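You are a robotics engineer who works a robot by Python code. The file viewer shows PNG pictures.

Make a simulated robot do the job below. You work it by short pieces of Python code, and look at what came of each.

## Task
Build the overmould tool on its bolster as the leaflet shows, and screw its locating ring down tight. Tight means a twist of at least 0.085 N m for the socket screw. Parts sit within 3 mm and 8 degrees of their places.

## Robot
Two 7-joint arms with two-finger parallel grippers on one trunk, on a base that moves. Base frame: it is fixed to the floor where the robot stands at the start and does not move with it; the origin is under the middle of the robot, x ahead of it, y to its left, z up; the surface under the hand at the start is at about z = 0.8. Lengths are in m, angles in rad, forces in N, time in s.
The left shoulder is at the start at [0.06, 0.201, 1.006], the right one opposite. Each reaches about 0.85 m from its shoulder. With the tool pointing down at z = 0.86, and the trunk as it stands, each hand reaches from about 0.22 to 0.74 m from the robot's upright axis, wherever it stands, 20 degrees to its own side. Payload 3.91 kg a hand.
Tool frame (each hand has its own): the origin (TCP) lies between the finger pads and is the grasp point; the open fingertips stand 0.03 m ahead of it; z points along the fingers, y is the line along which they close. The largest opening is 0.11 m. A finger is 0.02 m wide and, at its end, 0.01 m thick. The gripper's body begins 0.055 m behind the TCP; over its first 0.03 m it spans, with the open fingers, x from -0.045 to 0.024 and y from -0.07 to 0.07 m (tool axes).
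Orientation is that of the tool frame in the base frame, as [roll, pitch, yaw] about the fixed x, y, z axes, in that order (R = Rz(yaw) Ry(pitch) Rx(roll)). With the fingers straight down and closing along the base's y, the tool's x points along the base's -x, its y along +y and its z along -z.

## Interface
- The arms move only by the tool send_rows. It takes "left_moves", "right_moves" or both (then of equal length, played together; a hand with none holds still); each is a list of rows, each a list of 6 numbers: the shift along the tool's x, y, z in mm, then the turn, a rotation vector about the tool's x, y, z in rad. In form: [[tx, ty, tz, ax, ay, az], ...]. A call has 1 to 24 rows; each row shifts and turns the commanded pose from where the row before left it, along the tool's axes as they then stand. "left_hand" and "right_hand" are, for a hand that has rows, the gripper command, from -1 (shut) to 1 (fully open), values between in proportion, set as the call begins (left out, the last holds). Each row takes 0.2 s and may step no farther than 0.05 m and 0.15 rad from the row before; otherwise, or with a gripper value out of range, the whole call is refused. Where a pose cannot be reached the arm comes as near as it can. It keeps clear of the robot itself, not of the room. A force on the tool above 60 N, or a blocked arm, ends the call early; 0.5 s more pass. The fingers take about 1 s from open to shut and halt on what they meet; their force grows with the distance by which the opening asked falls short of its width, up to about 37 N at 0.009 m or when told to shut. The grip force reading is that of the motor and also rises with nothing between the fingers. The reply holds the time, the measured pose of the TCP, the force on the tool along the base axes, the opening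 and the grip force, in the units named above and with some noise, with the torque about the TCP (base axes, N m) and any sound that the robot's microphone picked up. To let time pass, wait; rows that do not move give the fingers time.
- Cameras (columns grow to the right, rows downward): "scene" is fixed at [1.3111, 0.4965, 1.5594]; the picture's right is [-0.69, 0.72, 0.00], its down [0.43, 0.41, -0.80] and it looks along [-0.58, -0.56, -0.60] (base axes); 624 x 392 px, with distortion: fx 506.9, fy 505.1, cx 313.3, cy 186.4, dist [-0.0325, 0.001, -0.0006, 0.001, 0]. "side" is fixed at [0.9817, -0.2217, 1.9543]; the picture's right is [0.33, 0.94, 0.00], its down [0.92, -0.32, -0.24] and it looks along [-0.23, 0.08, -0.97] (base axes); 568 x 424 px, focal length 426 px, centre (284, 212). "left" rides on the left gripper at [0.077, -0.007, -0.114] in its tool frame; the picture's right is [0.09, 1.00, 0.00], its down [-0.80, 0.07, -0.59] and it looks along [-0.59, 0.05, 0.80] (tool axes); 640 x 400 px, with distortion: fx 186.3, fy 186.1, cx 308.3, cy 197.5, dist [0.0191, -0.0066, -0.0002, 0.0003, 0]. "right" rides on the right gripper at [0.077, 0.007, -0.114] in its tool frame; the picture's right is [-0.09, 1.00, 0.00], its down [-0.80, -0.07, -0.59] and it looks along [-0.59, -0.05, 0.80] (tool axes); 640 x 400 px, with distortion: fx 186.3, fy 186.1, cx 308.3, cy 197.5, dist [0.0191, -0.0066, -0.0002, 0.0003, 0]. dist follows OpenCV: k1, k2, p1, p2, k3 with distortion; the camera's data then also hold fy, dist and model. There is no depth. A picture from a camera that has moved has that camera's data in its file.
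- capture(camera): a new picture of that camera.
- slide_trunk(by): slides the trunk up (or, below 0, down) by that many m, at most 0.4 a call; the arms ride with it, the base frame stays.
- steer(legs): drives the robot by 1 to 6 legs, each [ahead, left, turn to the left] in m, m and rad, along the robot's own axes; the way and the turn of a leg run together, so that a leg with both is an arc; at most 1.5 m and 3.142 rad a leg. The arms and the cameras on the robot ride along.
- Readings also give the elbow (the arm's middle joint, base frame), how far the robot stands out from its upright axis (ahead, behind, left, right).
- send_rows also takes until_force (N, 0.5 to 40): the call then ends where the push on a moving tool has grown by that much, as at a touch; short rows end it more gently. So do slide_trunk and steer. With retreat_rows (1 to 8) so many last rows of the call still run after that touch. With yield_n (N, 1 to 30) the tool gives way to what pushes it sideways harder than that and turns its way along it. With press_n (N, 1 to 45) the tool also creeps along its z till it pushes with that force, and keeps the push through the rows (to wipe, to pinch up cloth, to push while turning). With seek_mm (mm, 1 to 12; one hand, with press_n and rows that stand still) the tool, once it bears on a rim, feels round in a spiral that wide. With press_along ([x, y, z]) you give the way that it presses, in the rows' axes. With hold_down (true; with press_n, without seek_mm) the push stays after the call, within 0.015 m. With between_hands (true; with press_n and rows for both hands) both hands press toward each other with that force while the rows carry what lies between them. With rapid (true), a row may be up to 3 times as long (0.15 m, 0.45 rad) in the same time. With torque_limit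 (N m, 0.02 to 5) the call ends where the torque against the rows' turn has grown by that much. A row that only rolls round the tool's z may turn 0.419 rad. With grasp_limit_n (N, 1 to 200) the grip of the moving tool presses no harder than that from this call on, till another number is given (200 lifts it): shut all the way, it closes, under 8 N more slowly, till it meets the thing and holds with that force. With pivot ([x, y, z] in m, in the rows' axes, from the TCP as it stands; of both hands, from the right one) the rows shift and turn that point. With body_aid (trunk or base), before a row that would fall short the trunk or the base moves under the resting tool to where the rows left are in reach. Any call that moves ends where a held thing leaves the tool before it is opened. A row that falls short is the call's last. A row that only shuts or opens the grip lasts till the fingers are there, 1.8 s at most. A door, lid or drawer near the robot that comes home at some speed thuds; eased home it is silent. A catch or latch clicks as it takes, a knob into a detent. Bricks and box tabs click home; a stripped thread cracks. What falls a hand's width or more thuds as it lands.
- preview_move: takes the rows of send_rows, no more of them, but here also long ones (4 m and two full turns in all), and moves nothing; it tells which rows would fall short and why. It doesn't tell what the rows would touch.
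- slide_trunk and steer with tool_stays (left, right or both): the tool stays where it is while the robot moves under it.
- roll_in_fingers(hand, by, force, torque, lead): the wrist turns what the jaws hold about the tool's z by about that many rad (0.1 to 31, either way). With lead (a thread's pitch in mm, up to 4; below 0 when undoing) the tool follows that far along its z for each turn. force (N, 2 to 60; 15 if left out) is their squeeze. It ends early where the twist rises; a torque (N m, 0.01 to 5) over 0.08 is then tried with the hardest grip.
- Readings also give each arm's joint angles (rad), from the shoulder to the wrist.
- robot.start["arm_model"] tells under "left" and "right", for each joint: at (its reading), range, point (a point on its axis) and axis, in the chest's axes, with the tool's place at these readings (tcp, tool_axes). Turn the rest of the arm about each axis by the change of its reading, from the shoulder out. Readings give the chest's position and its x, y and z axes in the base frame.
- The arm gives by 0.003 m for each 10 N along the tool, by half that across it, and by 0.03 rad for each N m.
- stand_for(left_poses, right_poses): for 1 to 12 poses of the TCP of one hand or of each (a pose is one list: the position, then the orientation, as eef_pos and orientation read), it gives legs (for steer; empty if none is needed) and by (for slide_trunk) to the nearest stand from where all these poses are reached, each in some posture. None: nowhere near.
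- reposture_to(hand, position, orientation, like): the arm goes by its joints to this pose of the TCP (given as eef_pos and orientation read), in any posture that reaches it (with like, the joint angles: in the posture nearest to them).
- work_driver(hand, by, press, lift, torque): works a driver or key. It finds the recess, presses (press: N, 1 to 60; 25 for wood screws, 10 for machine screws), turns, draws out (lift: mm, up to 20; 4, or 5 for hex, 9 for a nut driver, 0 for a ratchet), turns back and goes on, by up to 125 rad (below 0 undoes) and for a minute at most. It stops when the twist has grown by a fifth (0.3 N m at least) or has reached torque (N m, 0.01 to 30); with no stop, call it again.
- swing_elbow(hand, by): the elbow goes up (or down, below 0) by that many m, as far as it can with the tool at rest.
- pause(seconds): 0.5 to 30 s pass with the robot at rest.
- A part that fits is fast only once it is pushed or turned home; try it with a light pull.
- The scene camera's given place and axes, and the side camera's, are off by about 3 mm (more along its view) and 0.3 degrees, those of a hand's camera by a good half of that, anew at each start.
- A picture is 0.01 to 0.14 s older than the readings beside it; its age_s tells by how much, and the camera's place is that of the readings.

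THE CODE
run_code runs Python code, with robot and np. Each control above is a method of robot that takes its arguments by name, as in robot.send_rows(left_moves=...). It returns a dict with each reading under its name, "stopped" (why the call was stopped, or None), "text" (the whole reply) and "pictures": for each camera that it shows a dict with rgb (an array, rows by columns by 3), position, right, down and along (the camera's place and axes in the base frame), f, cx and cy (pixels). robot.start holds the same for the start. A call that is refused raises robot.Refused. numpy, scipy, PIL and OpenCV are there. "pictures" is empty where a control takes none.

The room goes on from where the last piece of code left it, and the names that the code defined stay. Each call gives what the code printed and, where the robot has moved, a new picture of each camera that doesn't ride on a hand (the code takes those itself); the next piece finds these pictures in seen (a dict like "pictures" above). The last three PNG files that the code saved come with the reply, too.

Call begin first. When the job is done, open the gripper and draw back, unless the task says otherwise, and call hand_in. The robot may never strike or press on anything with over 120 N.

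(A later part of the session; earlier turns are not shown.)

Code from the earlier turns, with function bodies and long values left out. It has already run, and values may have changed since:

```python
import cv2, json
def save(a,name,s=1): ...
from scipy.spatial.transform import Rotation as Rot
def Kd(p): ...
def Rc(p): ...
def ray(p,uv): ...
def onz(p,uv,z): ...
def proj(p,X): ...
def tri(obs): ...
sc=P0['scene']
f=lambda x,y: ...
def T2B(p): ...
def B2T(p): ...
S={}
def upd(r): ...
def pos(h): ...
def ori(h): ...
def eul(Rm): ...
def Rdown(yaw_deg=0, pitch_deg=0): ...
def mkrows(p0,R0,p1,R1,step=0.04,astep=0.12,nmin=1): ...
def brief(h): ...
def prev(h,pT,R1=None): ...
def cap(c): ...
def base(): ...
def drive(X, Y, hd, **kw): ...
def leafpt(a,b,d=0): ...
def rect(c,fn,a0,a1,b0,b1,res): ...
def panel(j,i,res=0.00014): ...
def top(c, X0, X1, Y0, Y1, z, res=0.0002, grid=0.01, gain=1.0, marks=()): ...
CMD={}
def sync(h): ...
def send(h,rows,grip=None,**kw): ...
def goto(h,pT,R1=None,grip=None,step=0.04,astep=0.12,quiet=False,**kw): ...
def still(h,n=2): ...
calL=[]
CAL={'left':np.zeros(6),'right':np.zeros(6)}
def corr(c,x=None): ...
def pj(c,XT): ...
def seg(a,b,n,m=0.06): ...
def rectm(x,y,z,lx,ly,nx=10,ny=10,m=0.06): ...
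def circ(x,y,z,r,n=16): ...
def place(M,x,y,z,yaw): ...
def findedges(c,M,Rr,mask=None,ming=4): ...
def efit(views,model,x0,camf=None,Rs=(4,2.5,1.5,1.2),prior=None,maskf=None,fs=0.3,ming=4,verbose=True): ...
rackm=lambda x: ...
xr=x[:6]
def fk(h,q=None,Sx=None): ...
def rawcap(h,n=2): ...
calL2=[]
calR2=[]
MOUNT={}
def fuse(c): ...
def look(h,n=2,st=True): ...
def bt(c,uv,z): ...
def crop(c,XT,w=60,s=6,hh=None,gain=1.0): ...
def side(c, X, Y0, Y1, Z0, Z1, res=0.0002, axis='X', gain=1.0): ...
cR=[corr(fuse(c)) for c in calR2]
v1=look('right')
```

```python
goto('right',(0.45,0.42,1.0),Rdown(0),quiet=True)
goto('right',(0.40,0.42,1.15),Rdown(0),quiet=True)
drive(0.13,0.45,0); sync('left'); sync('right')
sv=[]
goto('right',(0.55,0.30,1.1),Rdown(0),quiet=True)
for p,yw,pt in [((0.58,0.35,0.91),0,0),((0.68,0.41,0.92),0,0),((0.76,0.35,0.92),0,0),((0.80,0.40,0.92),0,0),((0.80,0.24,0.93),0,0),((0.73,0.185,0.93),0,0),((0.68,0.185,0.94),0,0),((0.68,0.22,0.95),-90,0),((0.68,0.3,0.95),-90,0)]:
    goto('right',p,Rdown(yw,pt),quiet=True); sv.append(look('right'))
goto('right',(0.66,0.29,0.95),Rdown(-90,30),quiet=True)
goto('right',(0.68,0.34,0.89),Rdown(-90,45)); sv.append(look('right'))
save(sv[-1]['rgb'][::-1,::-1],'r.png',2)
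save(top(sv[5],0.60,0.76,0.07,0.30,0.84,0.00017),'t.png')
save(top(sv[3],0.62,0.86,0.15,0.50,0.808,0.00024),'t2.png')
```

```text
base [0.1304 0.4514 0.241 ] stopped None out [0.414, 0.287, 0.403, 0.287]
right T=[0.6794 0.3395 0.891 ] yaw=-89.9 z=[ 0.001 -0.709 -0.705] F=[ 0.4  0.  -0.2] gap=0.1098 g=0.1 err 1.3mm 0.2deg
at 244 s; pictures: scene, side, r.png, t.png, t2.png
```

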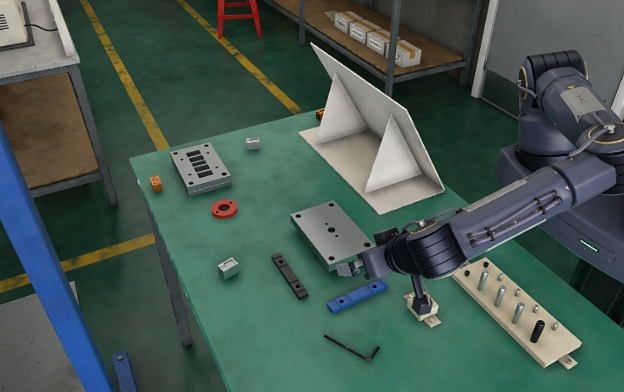

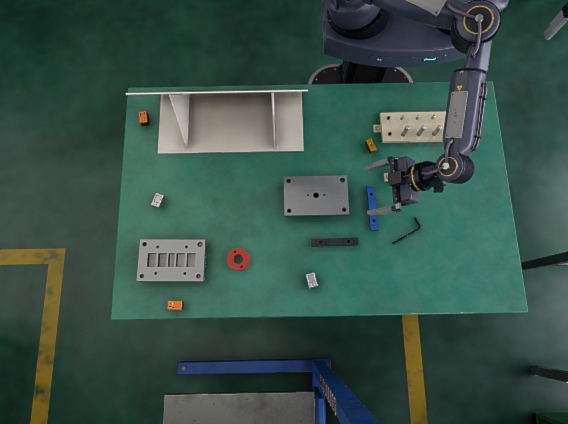

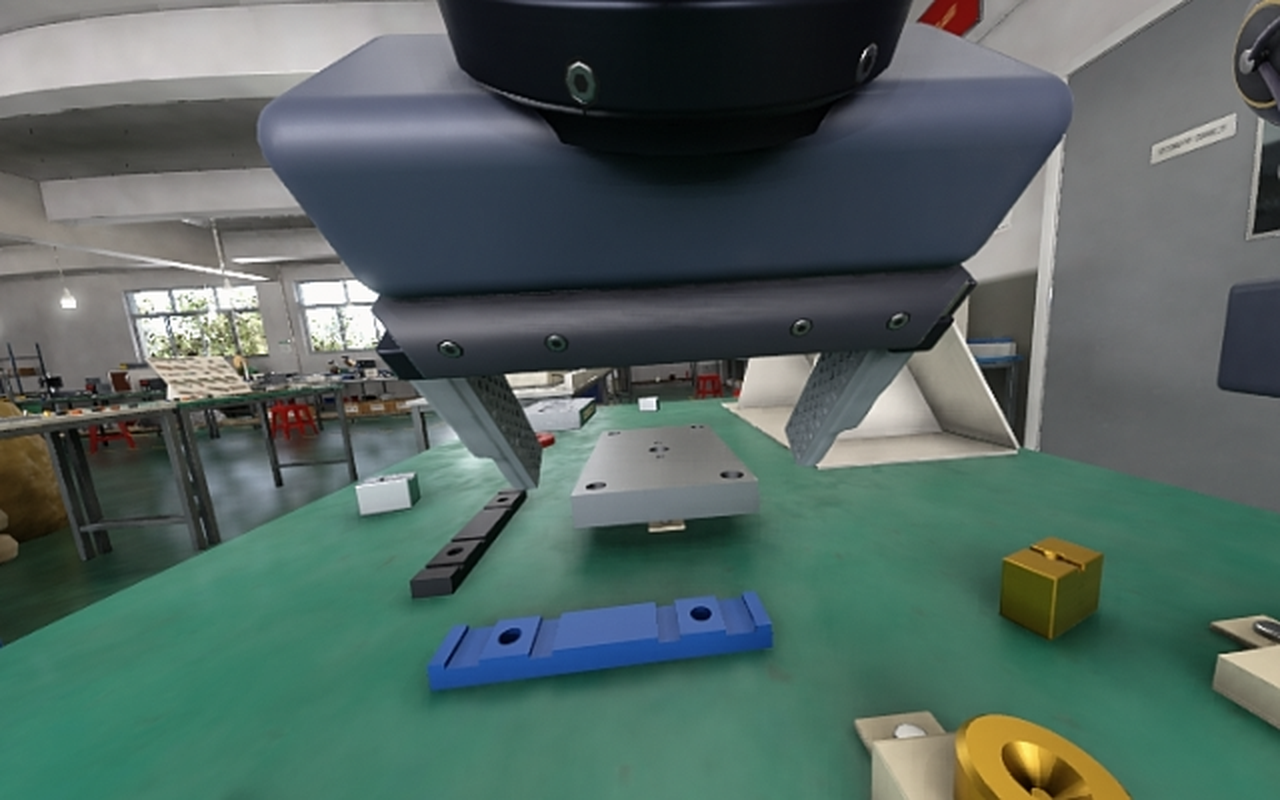

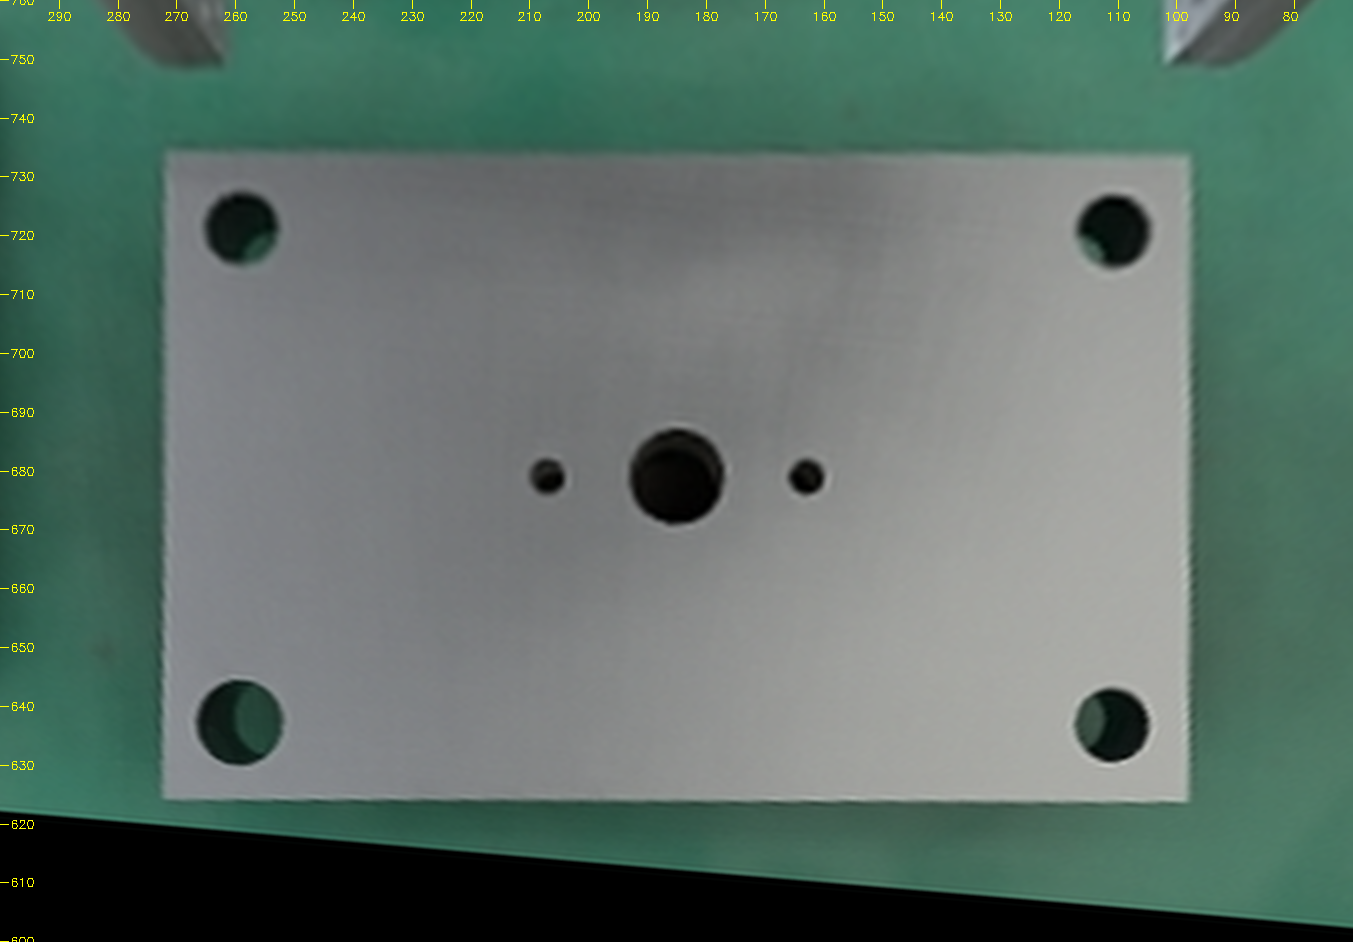

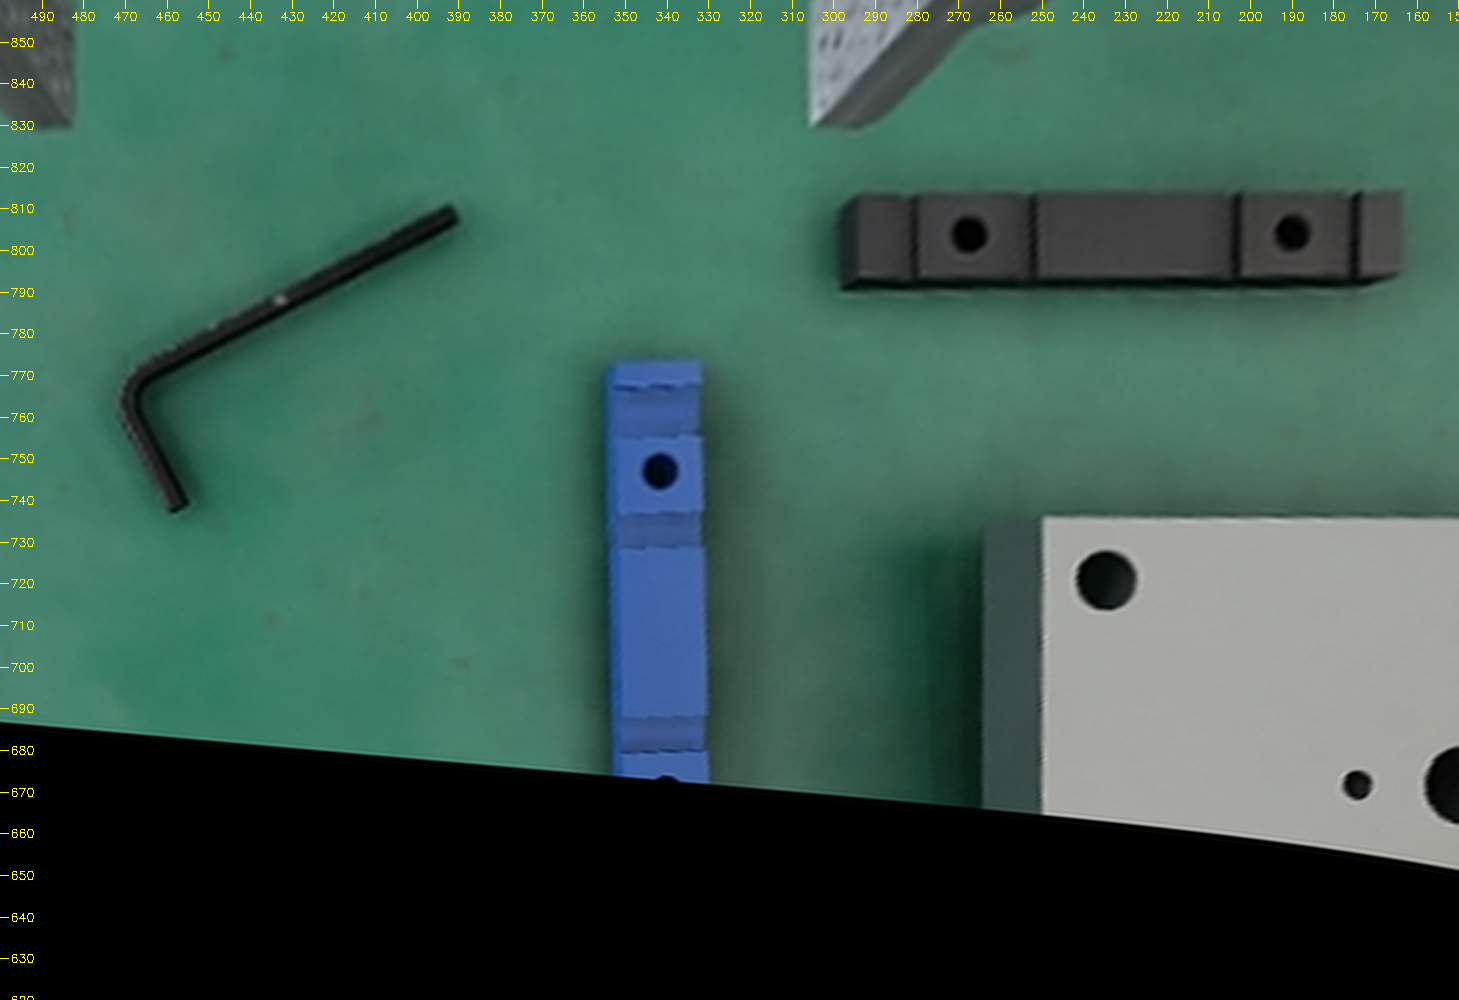

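```python
goto('right',(0.66,0.30,0.98),Rdown(-90,20),quiet=True)
goto('right',(0.55,0.30,1.1),Rdown(0,0),quiet=True)
def topm(x):
    lx,ly,hx,hy,r1,r2,rc,sy,rs=x[4:13]
    M=[rectm(0,0,0,lx,ly,14,20),circ(hx,hy,0,r1),circ(hx,-hy,0,r1),circ(-hx,-hy,0,r1),circ(-hx,hy,0,r2),circ(0,0,0,rc),circ(0,sy,0,rs,8),circ(0,-sy,0,rs,8)]
    return place(np.vstack(M),*x[:4])
xt=efit(sv[4:9],topm,[0.679,0.185,0.84,0,0.11,0.175,0.042,0.074,0.0063,0.0073,0.008,0.022,0.003],Rs=(3,2,1.5,1.2)); print(xt*1000)
def barm(x):
    return place(np.vstack([rectm(0,0,0,x[4],x[5],4,30),circ(0,x[6],0,x[7],12),circ(0,-x[6],0,x[7],12)]),*x[:4])
xk=efit([sv[3],sv[4],sv[2]],barm,[0.8035,0.229,0.808,0,0.02,0.13,0.039,0.0045],Rs=(3,2,1.5,1.2)); print('black',xk*1000)
xb=efit([sv[1],sv[2],sv[3],sv[8]],barm,[0.708,0.341,0.808,np.radians(91.2),0.02,0.13,0.039,0.0045],Rs=(3,2,1.5,1.2)); print('blue',xb*1000)
save(np.hstack([top(sv[0],0.49,0.66,0.32,0.47,0.825,0.0002),top(sv[1],0.49,0.66,0.32,0.47,0.825,0.0002)]),'t.png')
save(np.vstack([side(sv[-1],0.2725,0.6,0.76,0.79,0.86,0.00015,'Y'),side(v1,0.624,0.105,0.265,0.79,0.86,0.00015,'X')[:,:1067]]),'s.png')
```

```text
n 661 med|r| 0.19 px inl 0.96
[678.7545 185.3256 840.2188  -4.2514 109.9087 174.2791  41.9163  74.1277   6.1049   7.1251   7.9282  22.0438   2.6692]
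n 261 med|r| 0.17 px inl 0.96
black [801.9432 232.9544 813.4192   4.372   19.9827 127.7898  37.8159   4.021 ]
n 324 med|r| 0.27 px inl 0.74
blue [ 709.0371  342.3923  808.0363 1590.4476   21.9138  130.1463   38.6657    4.1123]
at 249 s; pictures: scene, side, t.png, s.png
```

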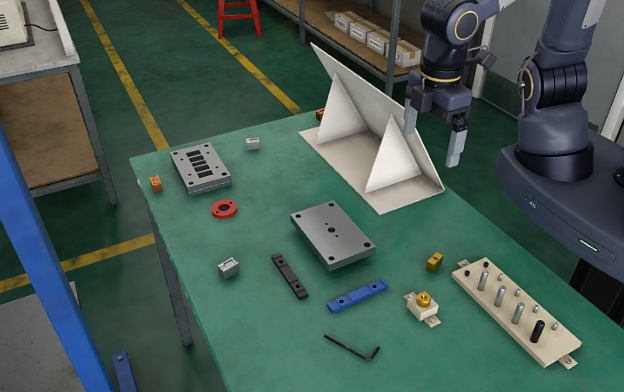

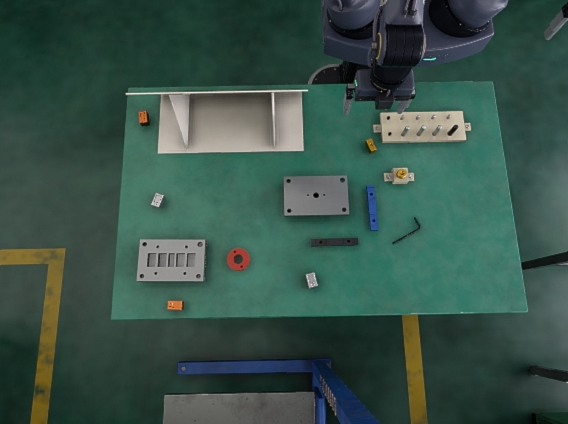

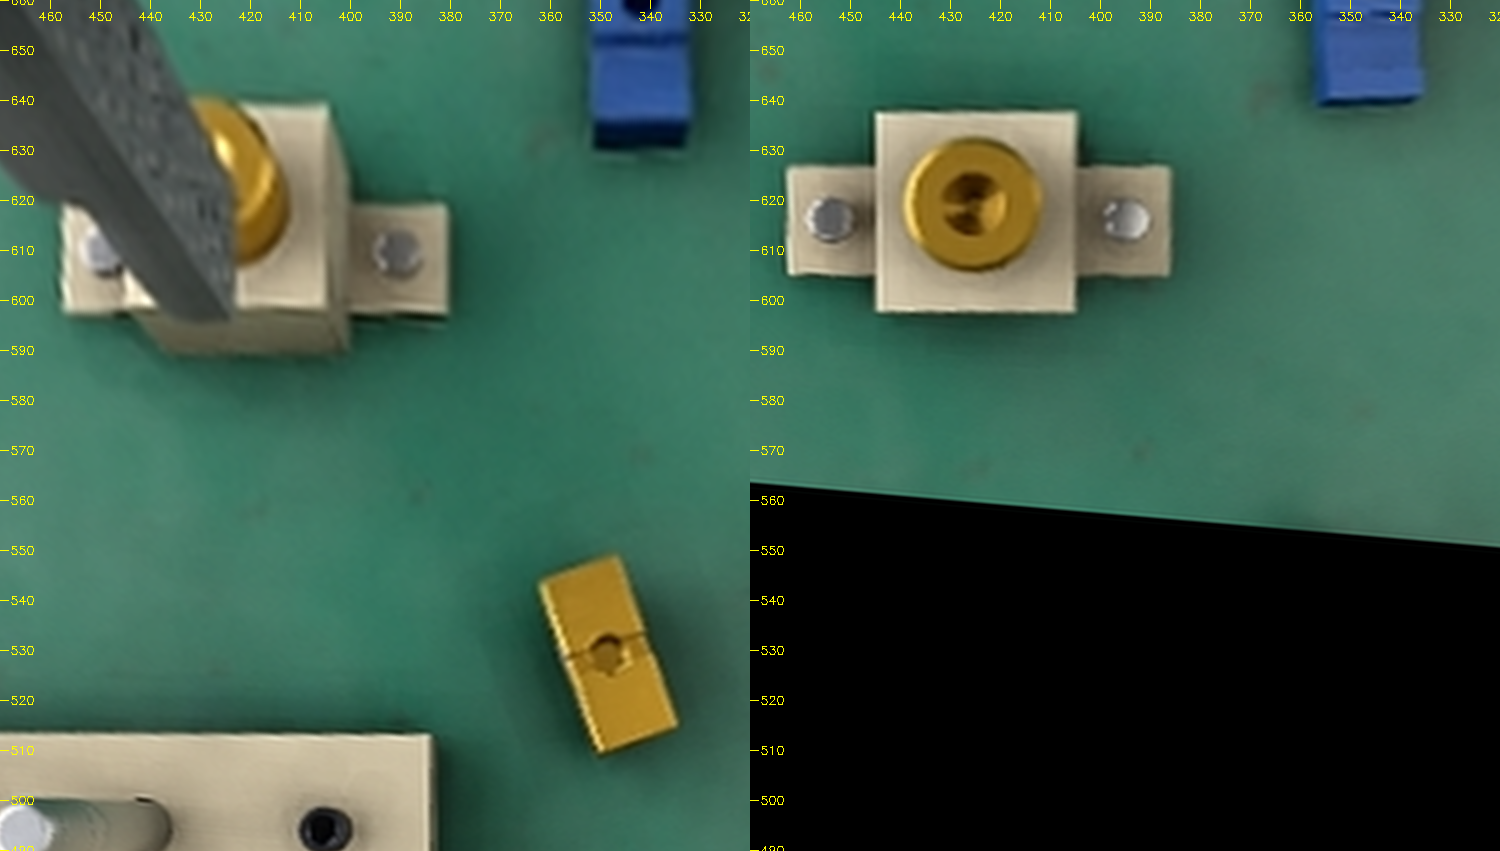

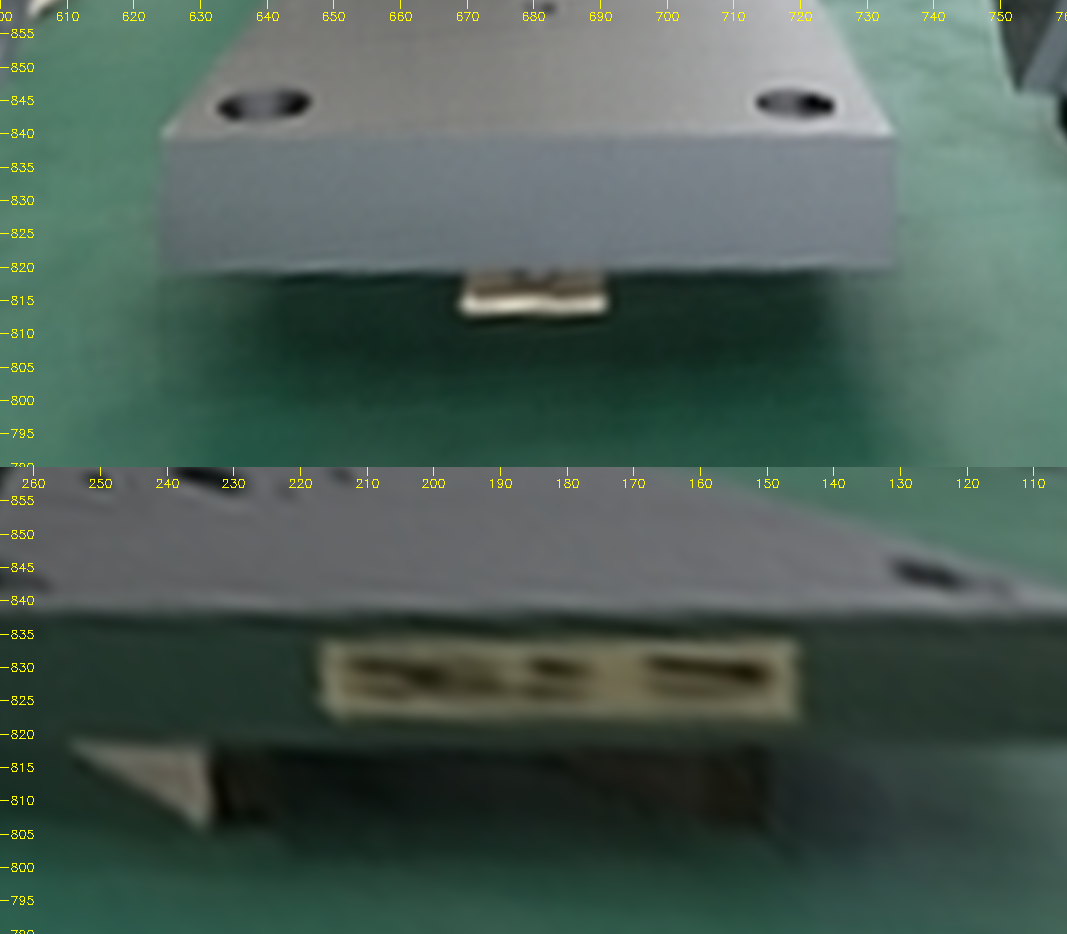

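```python
def G(gap): return float(np.clip(gap/0.055-1,-1,1))
def grip(h,gap,**kw): 
    r=send(h,[[0]*6],G(gap),**kw); return r
goto('right',(0.54,0.26,0.90),Rdown(0),grip=-1)
goto('right',(0.54,0.26,0.845),Rdown(0)); cfing=look('right')
r=goto('right',(0.54,0.26,0.822),step=0.002,until_force=3); print(r['text'][:600])
print(B2T(fk('right')[0]))
ct=look('right',st=False); print(B2T(ct['tp']))
goto('right',(0.54,0.26,0.90))
save(np.hstack([crop(cfing,B2T(cfing['tp'])-[0,0,0.02],90,8),crop(ct,B2T(ct['tp'])-[0,0,0.02],90,8)]),'r.png')
for n,uv in dict(c1=(78,62),c2=(0,80),c3=(62,0)).items(): print(n,B2T(onz(sc,uv,0.8)))
```

```text
right T=[0.5404 0.2611 0.8999] yaw=-0.1 z=[-0.005 -0.002 -1.   ] F=[-0.6 -0.4 -1.1] gap=0.0 g=25.5 err 1.2mm 0.3deg
right T=[0.5388 0.262  0.8452] yaw=-0.1 z=[-0.005 -0.002 -1.   ] F=[-0.1 -0.1  0.8] gap=0.0 g=25.5 err 2.3mm 0.3deg
STOPPED: stopped in row 10 (right hand): the force on the tool changed by as much as was asked; the commanded pose now lies on the row's line, as far along as the tool got
right T=[0.5409 0.2594 0.8296] yaw=-0.1 z=[-0.004 -0.002 -1.   ] F=[-0.4 -0.6  0.1] gap=0.0 g=24.9 err 7.7mm 0.3deg
t: 254.8
left_eef_pos: [0.6126, 0.5914, 1.1503]
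left_orientation: [3.142, 0.001, 2.823]
left_force: [0.2, 1.1, -0.4]
left_ft_torque: [0.0, -0.01, -0.02]
left_finger_gap: 0.11
left_grasp_force: 0.0
left_joint angles: [-0.264, -0.304, -0.225, 2.047, -0.421, 1.422, 0.115]
left_elbow: [0.331, 0.7213, 1.4001]
right_eef_pos: [0.5947, 0.0789, 0.8296]
right_orientation: [-3.14, -0.004, 2.824]
right_force: [-0.6, -0.4, 0.1]
right_ft_torque: [-0.02, 0.01, -0.03]
right_finger_gap: 0.0
right_grasp_force: 24.9
right_joint angles: [-0.473, 0.977, -0.649, 1.984, 0.513, 0.361, -0.417]
right_elbow: [0.5141, 0.
[0.5392 0.2602 0.8306]
[0.5403 0.2593 0.8298]
right T=[0.5396 0.2604 0.9028] yaw=-0.1 z=[-0.004 -0.002 -1.   ] F=[0.3 0.1 0.2] gap=0.0 g=24.7 err 2.9mm 0.0deg
c1 [ 1.0335 -1.1455  0.8   ]
c2 [ 1.3054 -1.1123  0.8   ]
c3 [ 1.0002 -2.0387  0.8   ]
at 256 s; pictures: scene, side, r.png
```

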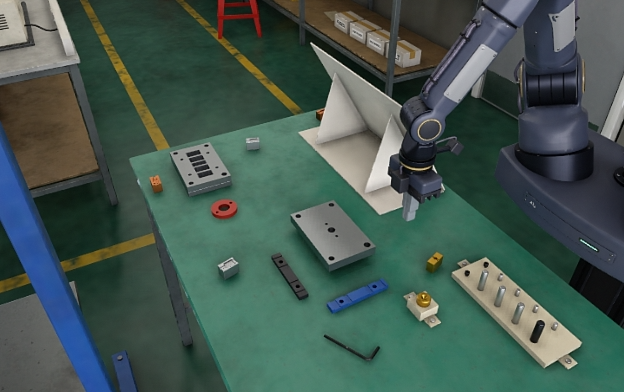

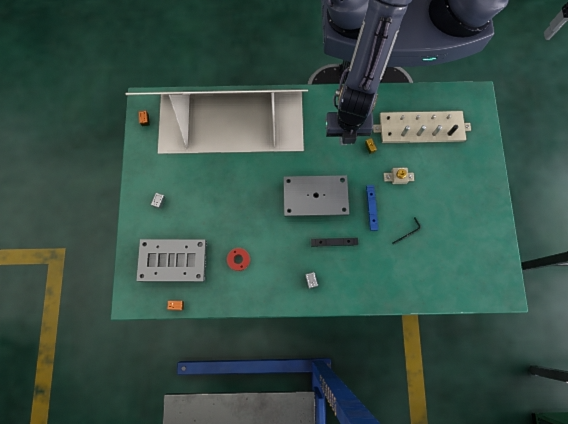

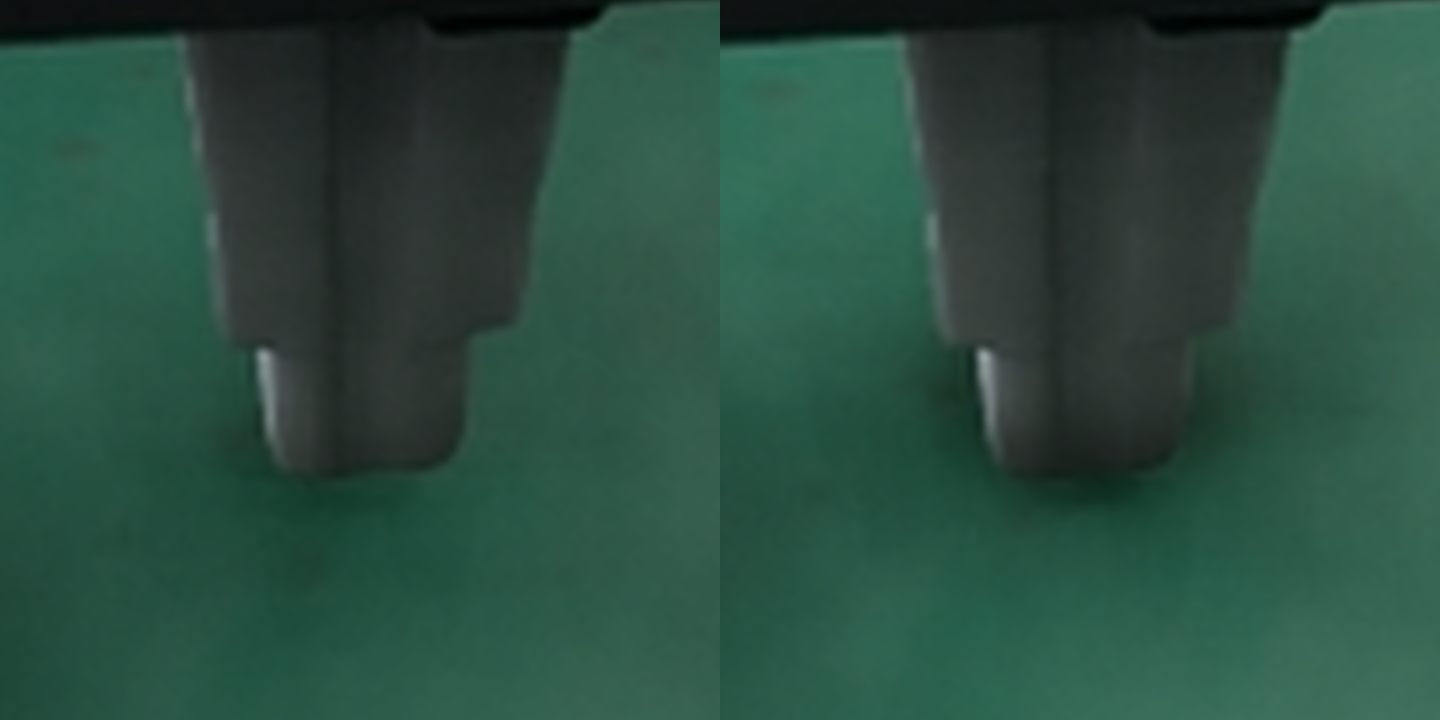

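```python
def tool2T(c,P): return B2T(np.atleast_2d(P)@c['tR'].T+c['tp'])
def cropm(c,XT,pts,w=60,s=10,hh=None,gain=1.0,col=(255,0,255)):
    im=crop(c,XT,w,s,hh,gain).copy(); u,v=pj(c,np.array(XT,float))[0]; hh=hh or w
    for q in pj(c,np.array(pts)[:,:3]):
        cv2.circle(im,(int((u+w/2-q[0])*s*16),int((v+hh/2-q[1])*s*16)),20,col,-1,cv2.LINE_AA,4)
    return im
goto('right',(0.45,0.25,1.12),quiet=True)
goto('left',(0.5,0.62,1.1),Rdown(0),grip=-1,quiet=True); goto('left',(0.62,0.58,0.92),Rdown(0),quiet=True); cfl=look('left')
ims=[]
for c in (cfl,cfing):
    P=[(0.01,y,0.03) for y in np.linspace(-0.01,0.01,5)]+[(0.01,0,z) for z in np.linspace(-0.02,0.03,6)]
    ims.append(cropm(c,tool2T(c,(0.01,0,0.015))[0],tool2T(c,P),60,12,gain=1.8))
save(np.hstack(ims),'r.png')
```

```text
at 261 s; pictures: scene, side, r.png
```

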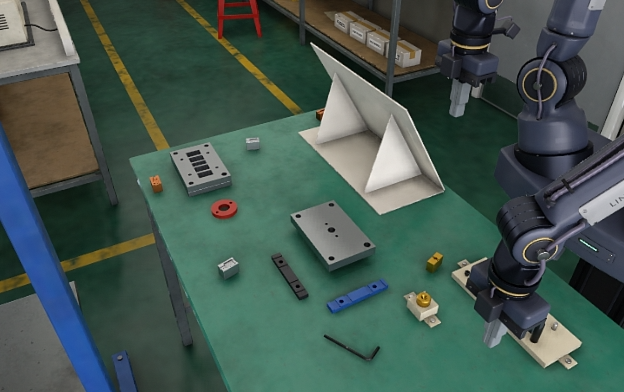

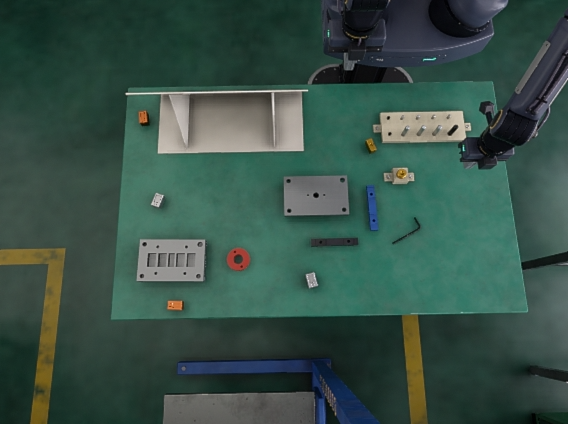

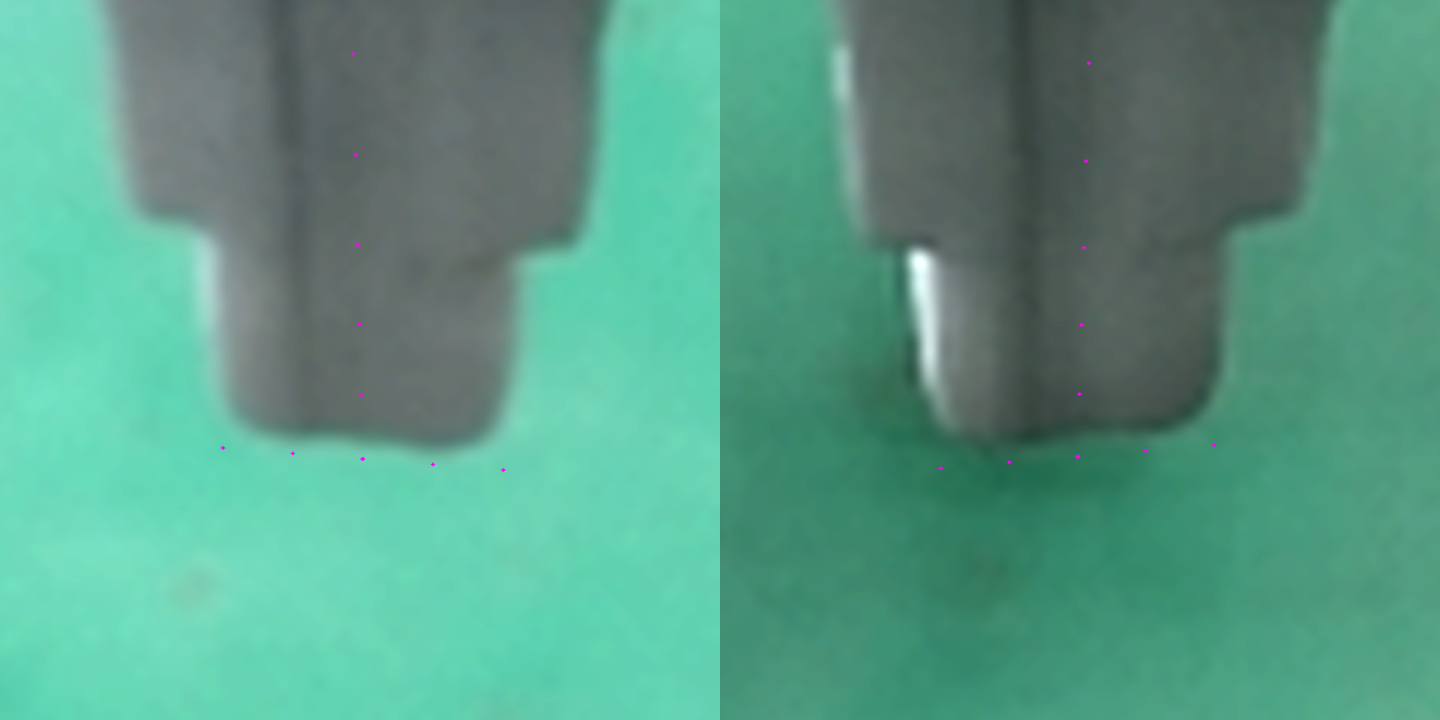

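```python
boxm=lambda x: place(rectm(0,0,0,x[4],x[5],14,7,0.1),*x[:4])
goto('left',(0.55,0.5,0.98),Rdown(-40),grip=G(0.056),quiet=True)
gv=[]
for p,yw in [((0.53,0.348,0.90),-71),((0.55,0.29,0.90),-71)]:
    goto('left',p,Rdown(yw),quiet=True); gv.append(look('left'))
xg=efit(gv+[sv[0]],boxm,[0.5295,0.348,0.825,np.radians(18.7),0.036,0.0165],Rs=(3,2,1.5,1.2)); print(xg*1000)
save(np.hstack([cropm(c,xg[:3],boxm(xg),60,8) for c in gv+[sv[0]]]),'r.png')
```

```text
n 44 med|r| 0.05 px inl 1.00
[530.2527 348.3559 819.3714 338.1529  37.451   17.6226]
at 266 s; pictures: scene, side, r.png
```

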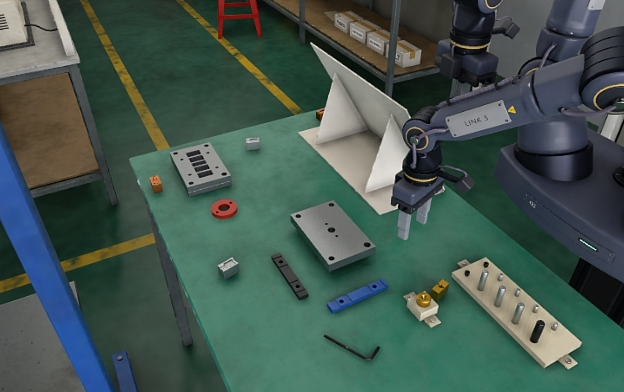

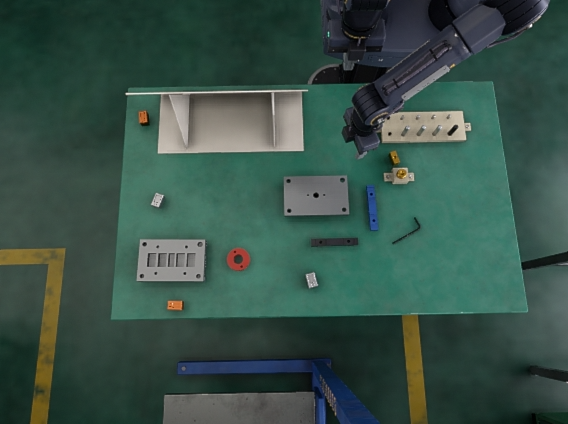

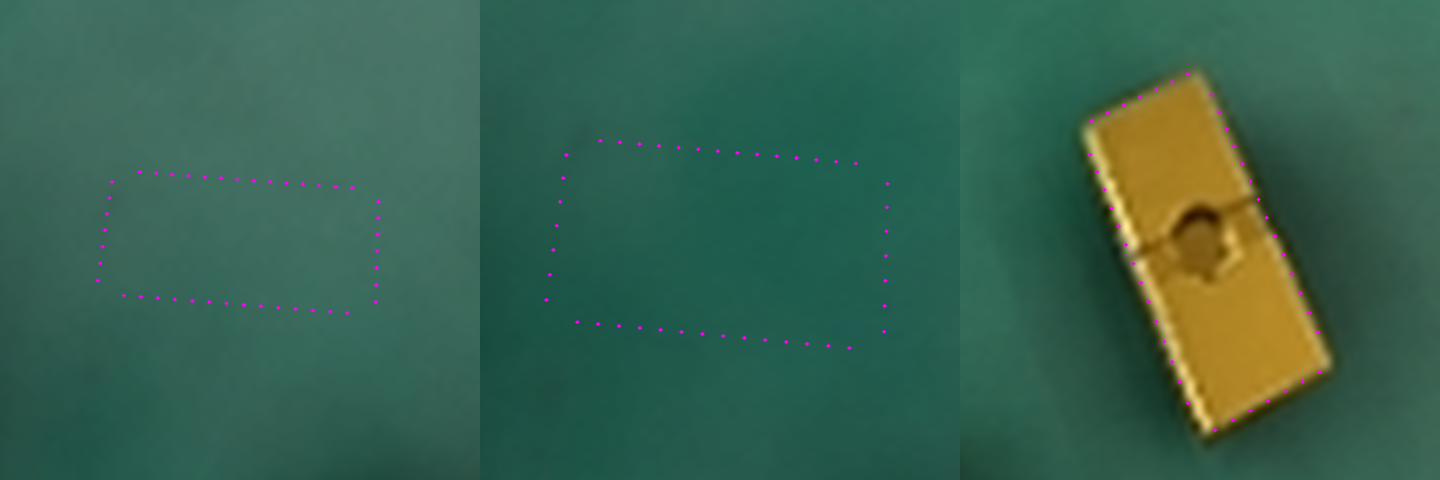

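```python
print(S['text'])
for c in gv: print(B2T(c['tp']))
save(np.vstack([c['rgb'][::-1,::-1][150:] for c in [cfl]+gv]),'r.png',2)
print(B2T(onz(seen['side'],(394.5,157),0.825)))
```

```text
t: 265.5
left_eef_pos: [0.6144, 0.1057, 0.9006]
left_orientation: [-3.141, -0.002, 1.586]
left_force: [-0.4, 0.3, 0.6]
left_mean force: [0.26, 0.1, 0.47]
left_ft_torque: [-0.01, 0.05, 0.02]
left_finger_gap: 0.0559
left_grasp_force: 0.1
left_joint angles: [-0.621, 1.194, 0.22, 1.339, -0.578, 0.955, -0.094]
left_elbow: [0.5851, 0.359, 1.2853]
right_eef_pos: [0.5011, 0.0977, 1.1175]
right_orientation: [-3.141, -0.001, 2.824]
right_force: [-0.6, 0.8, 0.4]
right_mean force: [0.34, 0.17, 0.39]
right_ft_torque: [0.02, 0.02, 0.01]
right_finger_gap: 0.0
right_grasp_force: 25.4
right_joint angles: [-1.859, 0.356, -1.838, 2.065, -0.009, 1.176, 0.01]
right_elbow: [0.2294, 0.1879, 1.4405]
left joints allow a turn about the tool's z of: [3.142, -2.793]
trunk travel left (down, up): [-0.551, 0.039]
robot x, y, heading: [0.2639, 0.3888, -0.311]
stands out: [0.482, 0.287, 0.297, 0.291]
chest position: [0.2655, 0.3877, 1.1065]
chest axes: [[0.9511, -0.3089, -0.0015], [0.3089, 0.9511, 0.0009], [0.0012, -0.0013, 1.0]]
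[0.5313 0.3468 0.9001]
[0.5517 0.2911 0.9004]
[0.5682 0.4142 0.825 ]
at 266 s; pictures: r.png
```

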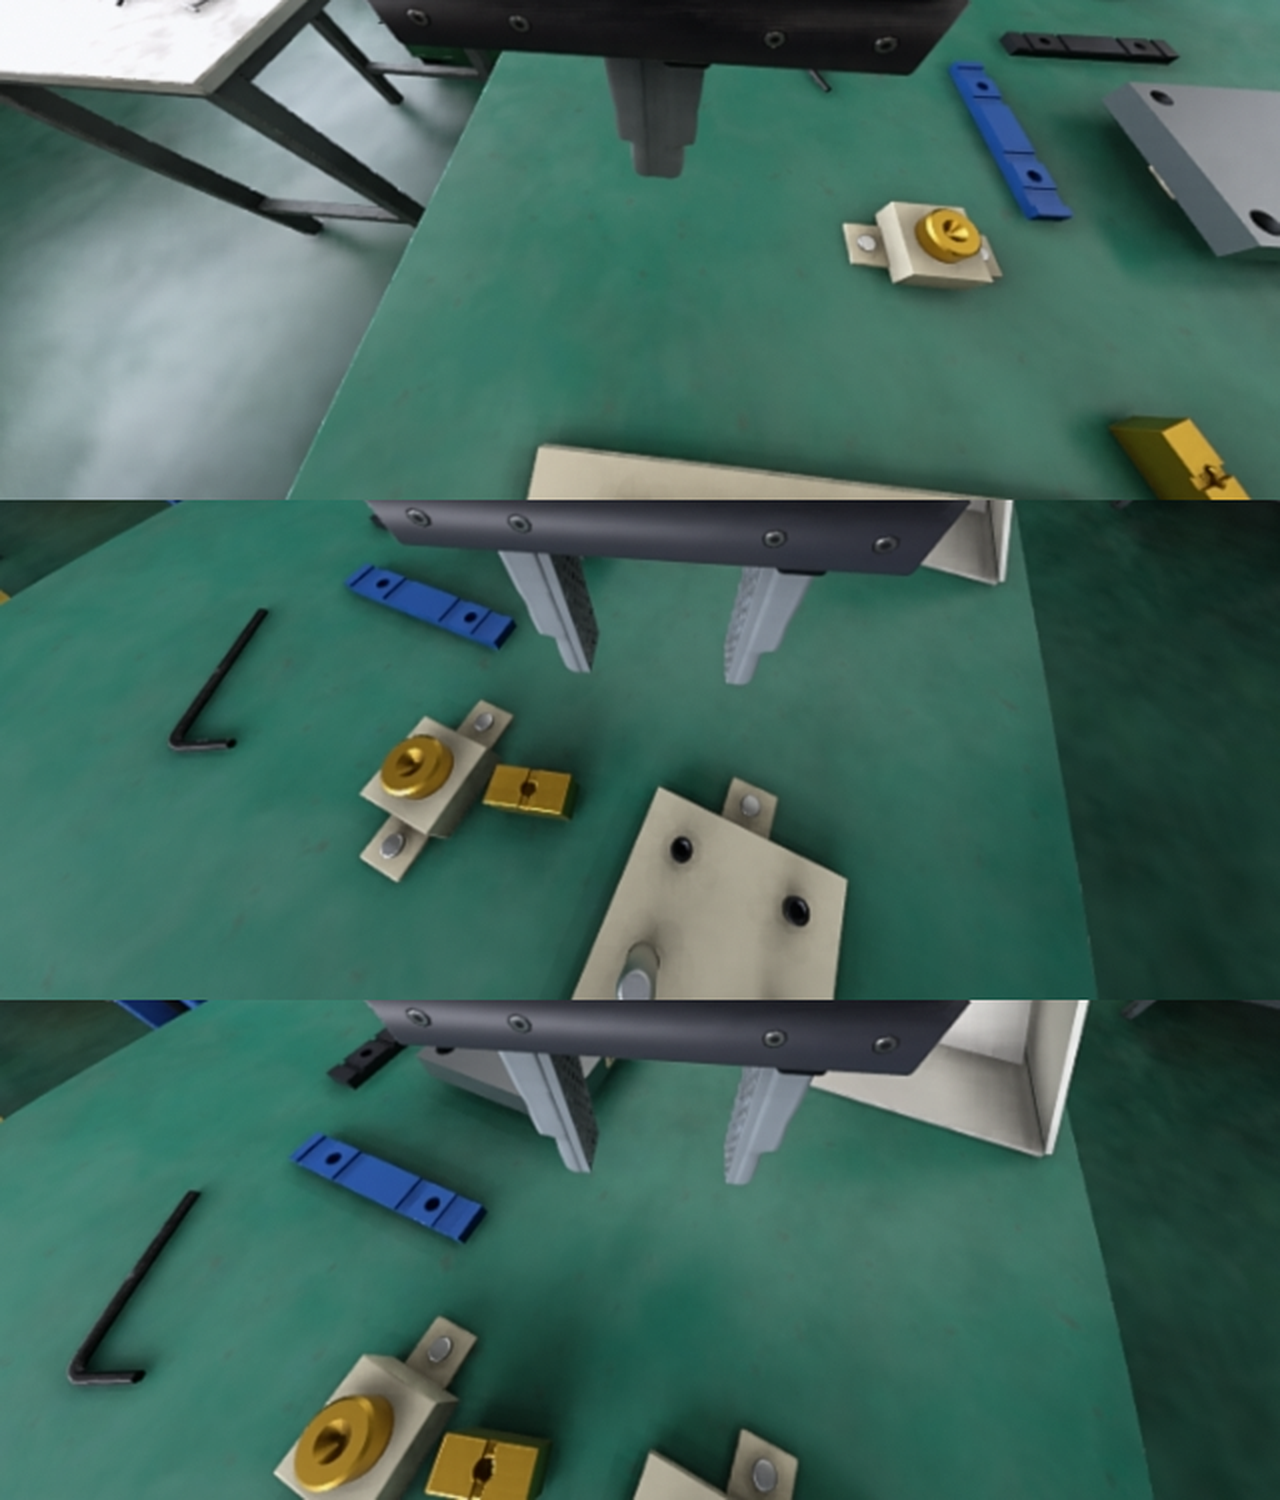

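```python
xg=efit(gv[:1],lambda x:boxm(np.r_[x[:2],0.825,x[2],0.036,0.0165]),[0.568,0.414,np.radians(15)],Rs=(6,4,2,1.2)); print(xg)
goto('left',(0.55,0.35,0.92),Rdown(-30),quiet=True)
goto('left',(xg[0],xg[1],0.90),Rdown(np.degrees(xg[2])),grip=G(0.034)); g2=look('left')
goto('left',(xg[0]+0.04,xg[1],0.90),quiet=True); g3=look('left')
xg=efit([gv[0],g2,g3],boxm,[xg[0],xg[1],0.825,xg[2],0.036,0.0165],Rs=(3,2,1.5,1.2)); print(xg*1000)
save(np.hstack([cropm(c,xg[:3],boxm(xg),60,8) for c in [gv[0],g2,g3]]),'r.png')
```

```text
n 42 med|r| 0.16 px inl 0.88
[0.5699 0.4118 0.2864]
left T=[0.571  0.4117 0.8997] yaw=16.6 z=[ 0.001 -0.004 -1.   ] F=[0.3 0.2 0.2] gap=0.0333 g=0.0 err 1.2mm 0.3deg
n 124 med|r| 0.16 px inl 0.94
[568.1062 412.0751 830.0876 285.0983  35.6342  16.4172]
at 270 s; pictures: scene, side, r.png
```

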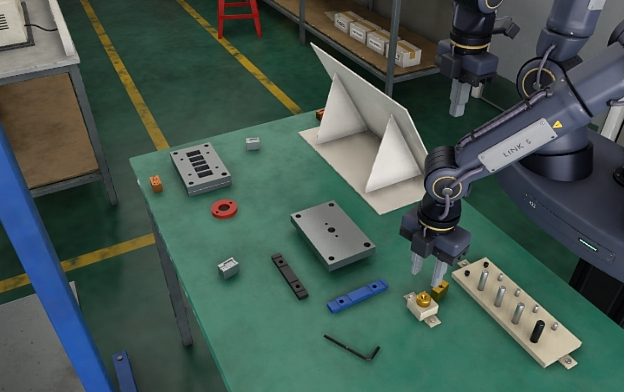

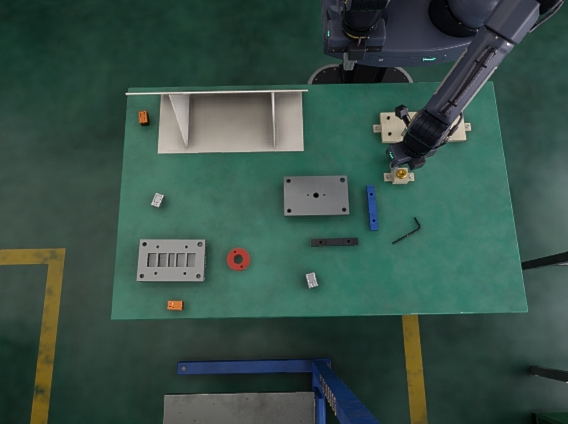

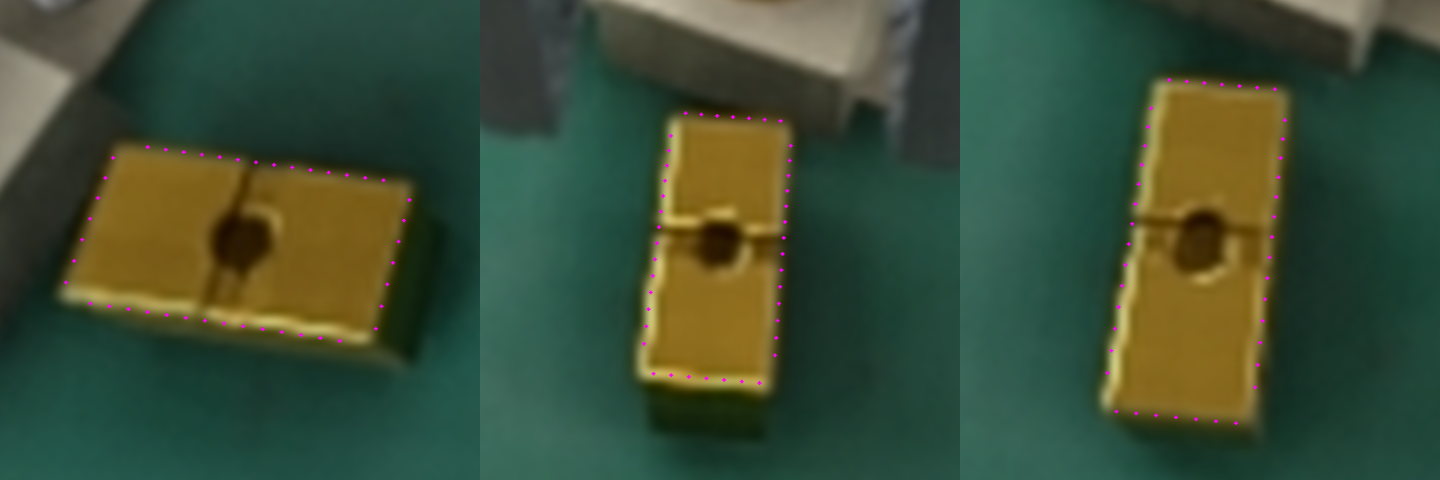

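```python
def close(h,lim=20):
    r=send(h,[[0]*6],-1,grasp_limit_n=lim); r=still(h,2); print('closed',brief(h)); return r
def mf(h,t=0.6):
    upd(robot.pause(seconds=t)); return B2T(S[h+'_mean force'])
Rg=Rdown(np.degrees(xg[3]))
goto('left',(xg[0],xg[1],0.875),Rg,quiet=True)
f0=mf('left',1.5)
r=goto('left',(xg[0],xg[1],0.848),step=0.006,until_force=5)
close('left',20)
goto('left',(xg[0],xg[1],0.90),step=0.015); print('weight',mf('left',1.5)-f0)
goto('left',(0.55,0.30,0.90),Rdown(15),quiet=True)
goto('left',(0.55,0.30,0.856),quiet=True)
r=goto('left',(0.55,0.30,0.843),step=0.002,until_force=3)
grip('left',0.034)
goto('left',(0.55,0.30,0.90),grip=None)
goto('left',(0.55,0.30,0.90),Rdown(-75),grip=G(0.054)); g1=look('left')
xg=efit([g1],lambda x:boxm(np.r_[x[:2],0.829,x[2],0.036,0.0165]),[0.55,0.30,np.radians(15)],Rs=(4,2,1.2)); print(xg)
save(cropm(g1,(0.55,0.3,0.83),boxm(np.r_[xg[:2],0.829,xg[2],0.036,0.0165]),100,8),'r.png')
```

```text
left T=[0.5684 0.4119 0.8469] yaw=16.4 z=[-0.    -0.003 -1.   ] F=[-1.   0.4 -0.2] gap=0.0333 g=0.1 err 1.2mm 0.2deg
closed left T=[0.5686 0.4117 0.8472] yaw=16.4 z=[-0.002 -0.002 -1.   ] F=[ 0.3 -0.1  2.1] gap=0.0152 g=17.9
left T=[0.5686 0.411  0.8988] yaw=16.4 z=[-0.002 -0.002 -1.   ] F=[ 0.7  0.1 -0.6] gap=0.0152 g=17.3 err 1.7mm 0.2deg
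weight [ 0.1844 -0.3396 -1.35  ]
STOPPED: stopped in row 6 (left hand): the force on the tool changed by as much as was asked; the commanded pose now lies on the row's line, as far along as the tool got
left T=[0.5511 0.2993 0.8479] yaw=15.3 z=[ 0.003  0.001 -1.   ] F=[ 0.2  0.1 -0.3] gap=0.0152 g=17.9 err 5.1mm 0.3deg
left T=[0.5489 0.3016 0.9006] yaw=15.1 z=[ 0.002 -0.    -1.   ] F=[ 0.4 -0.9  0.7] gap=0.0336 g=0.1 err 2.0mm 0.2deg
left T=[0.551  0.3008 0.8991] yaw=-75.3 z=[-0.003  0.001 -1.   ] F=[ 0.2 -0.6  0.1] gap=0.0534 g=0.1 err 1.6mm 0.4deg
n 41 med|r| 0.17 px inl 0.76
[0.5507 0.3011 0.268 ]
at 288 s; pictures: scene, side, r.png
```

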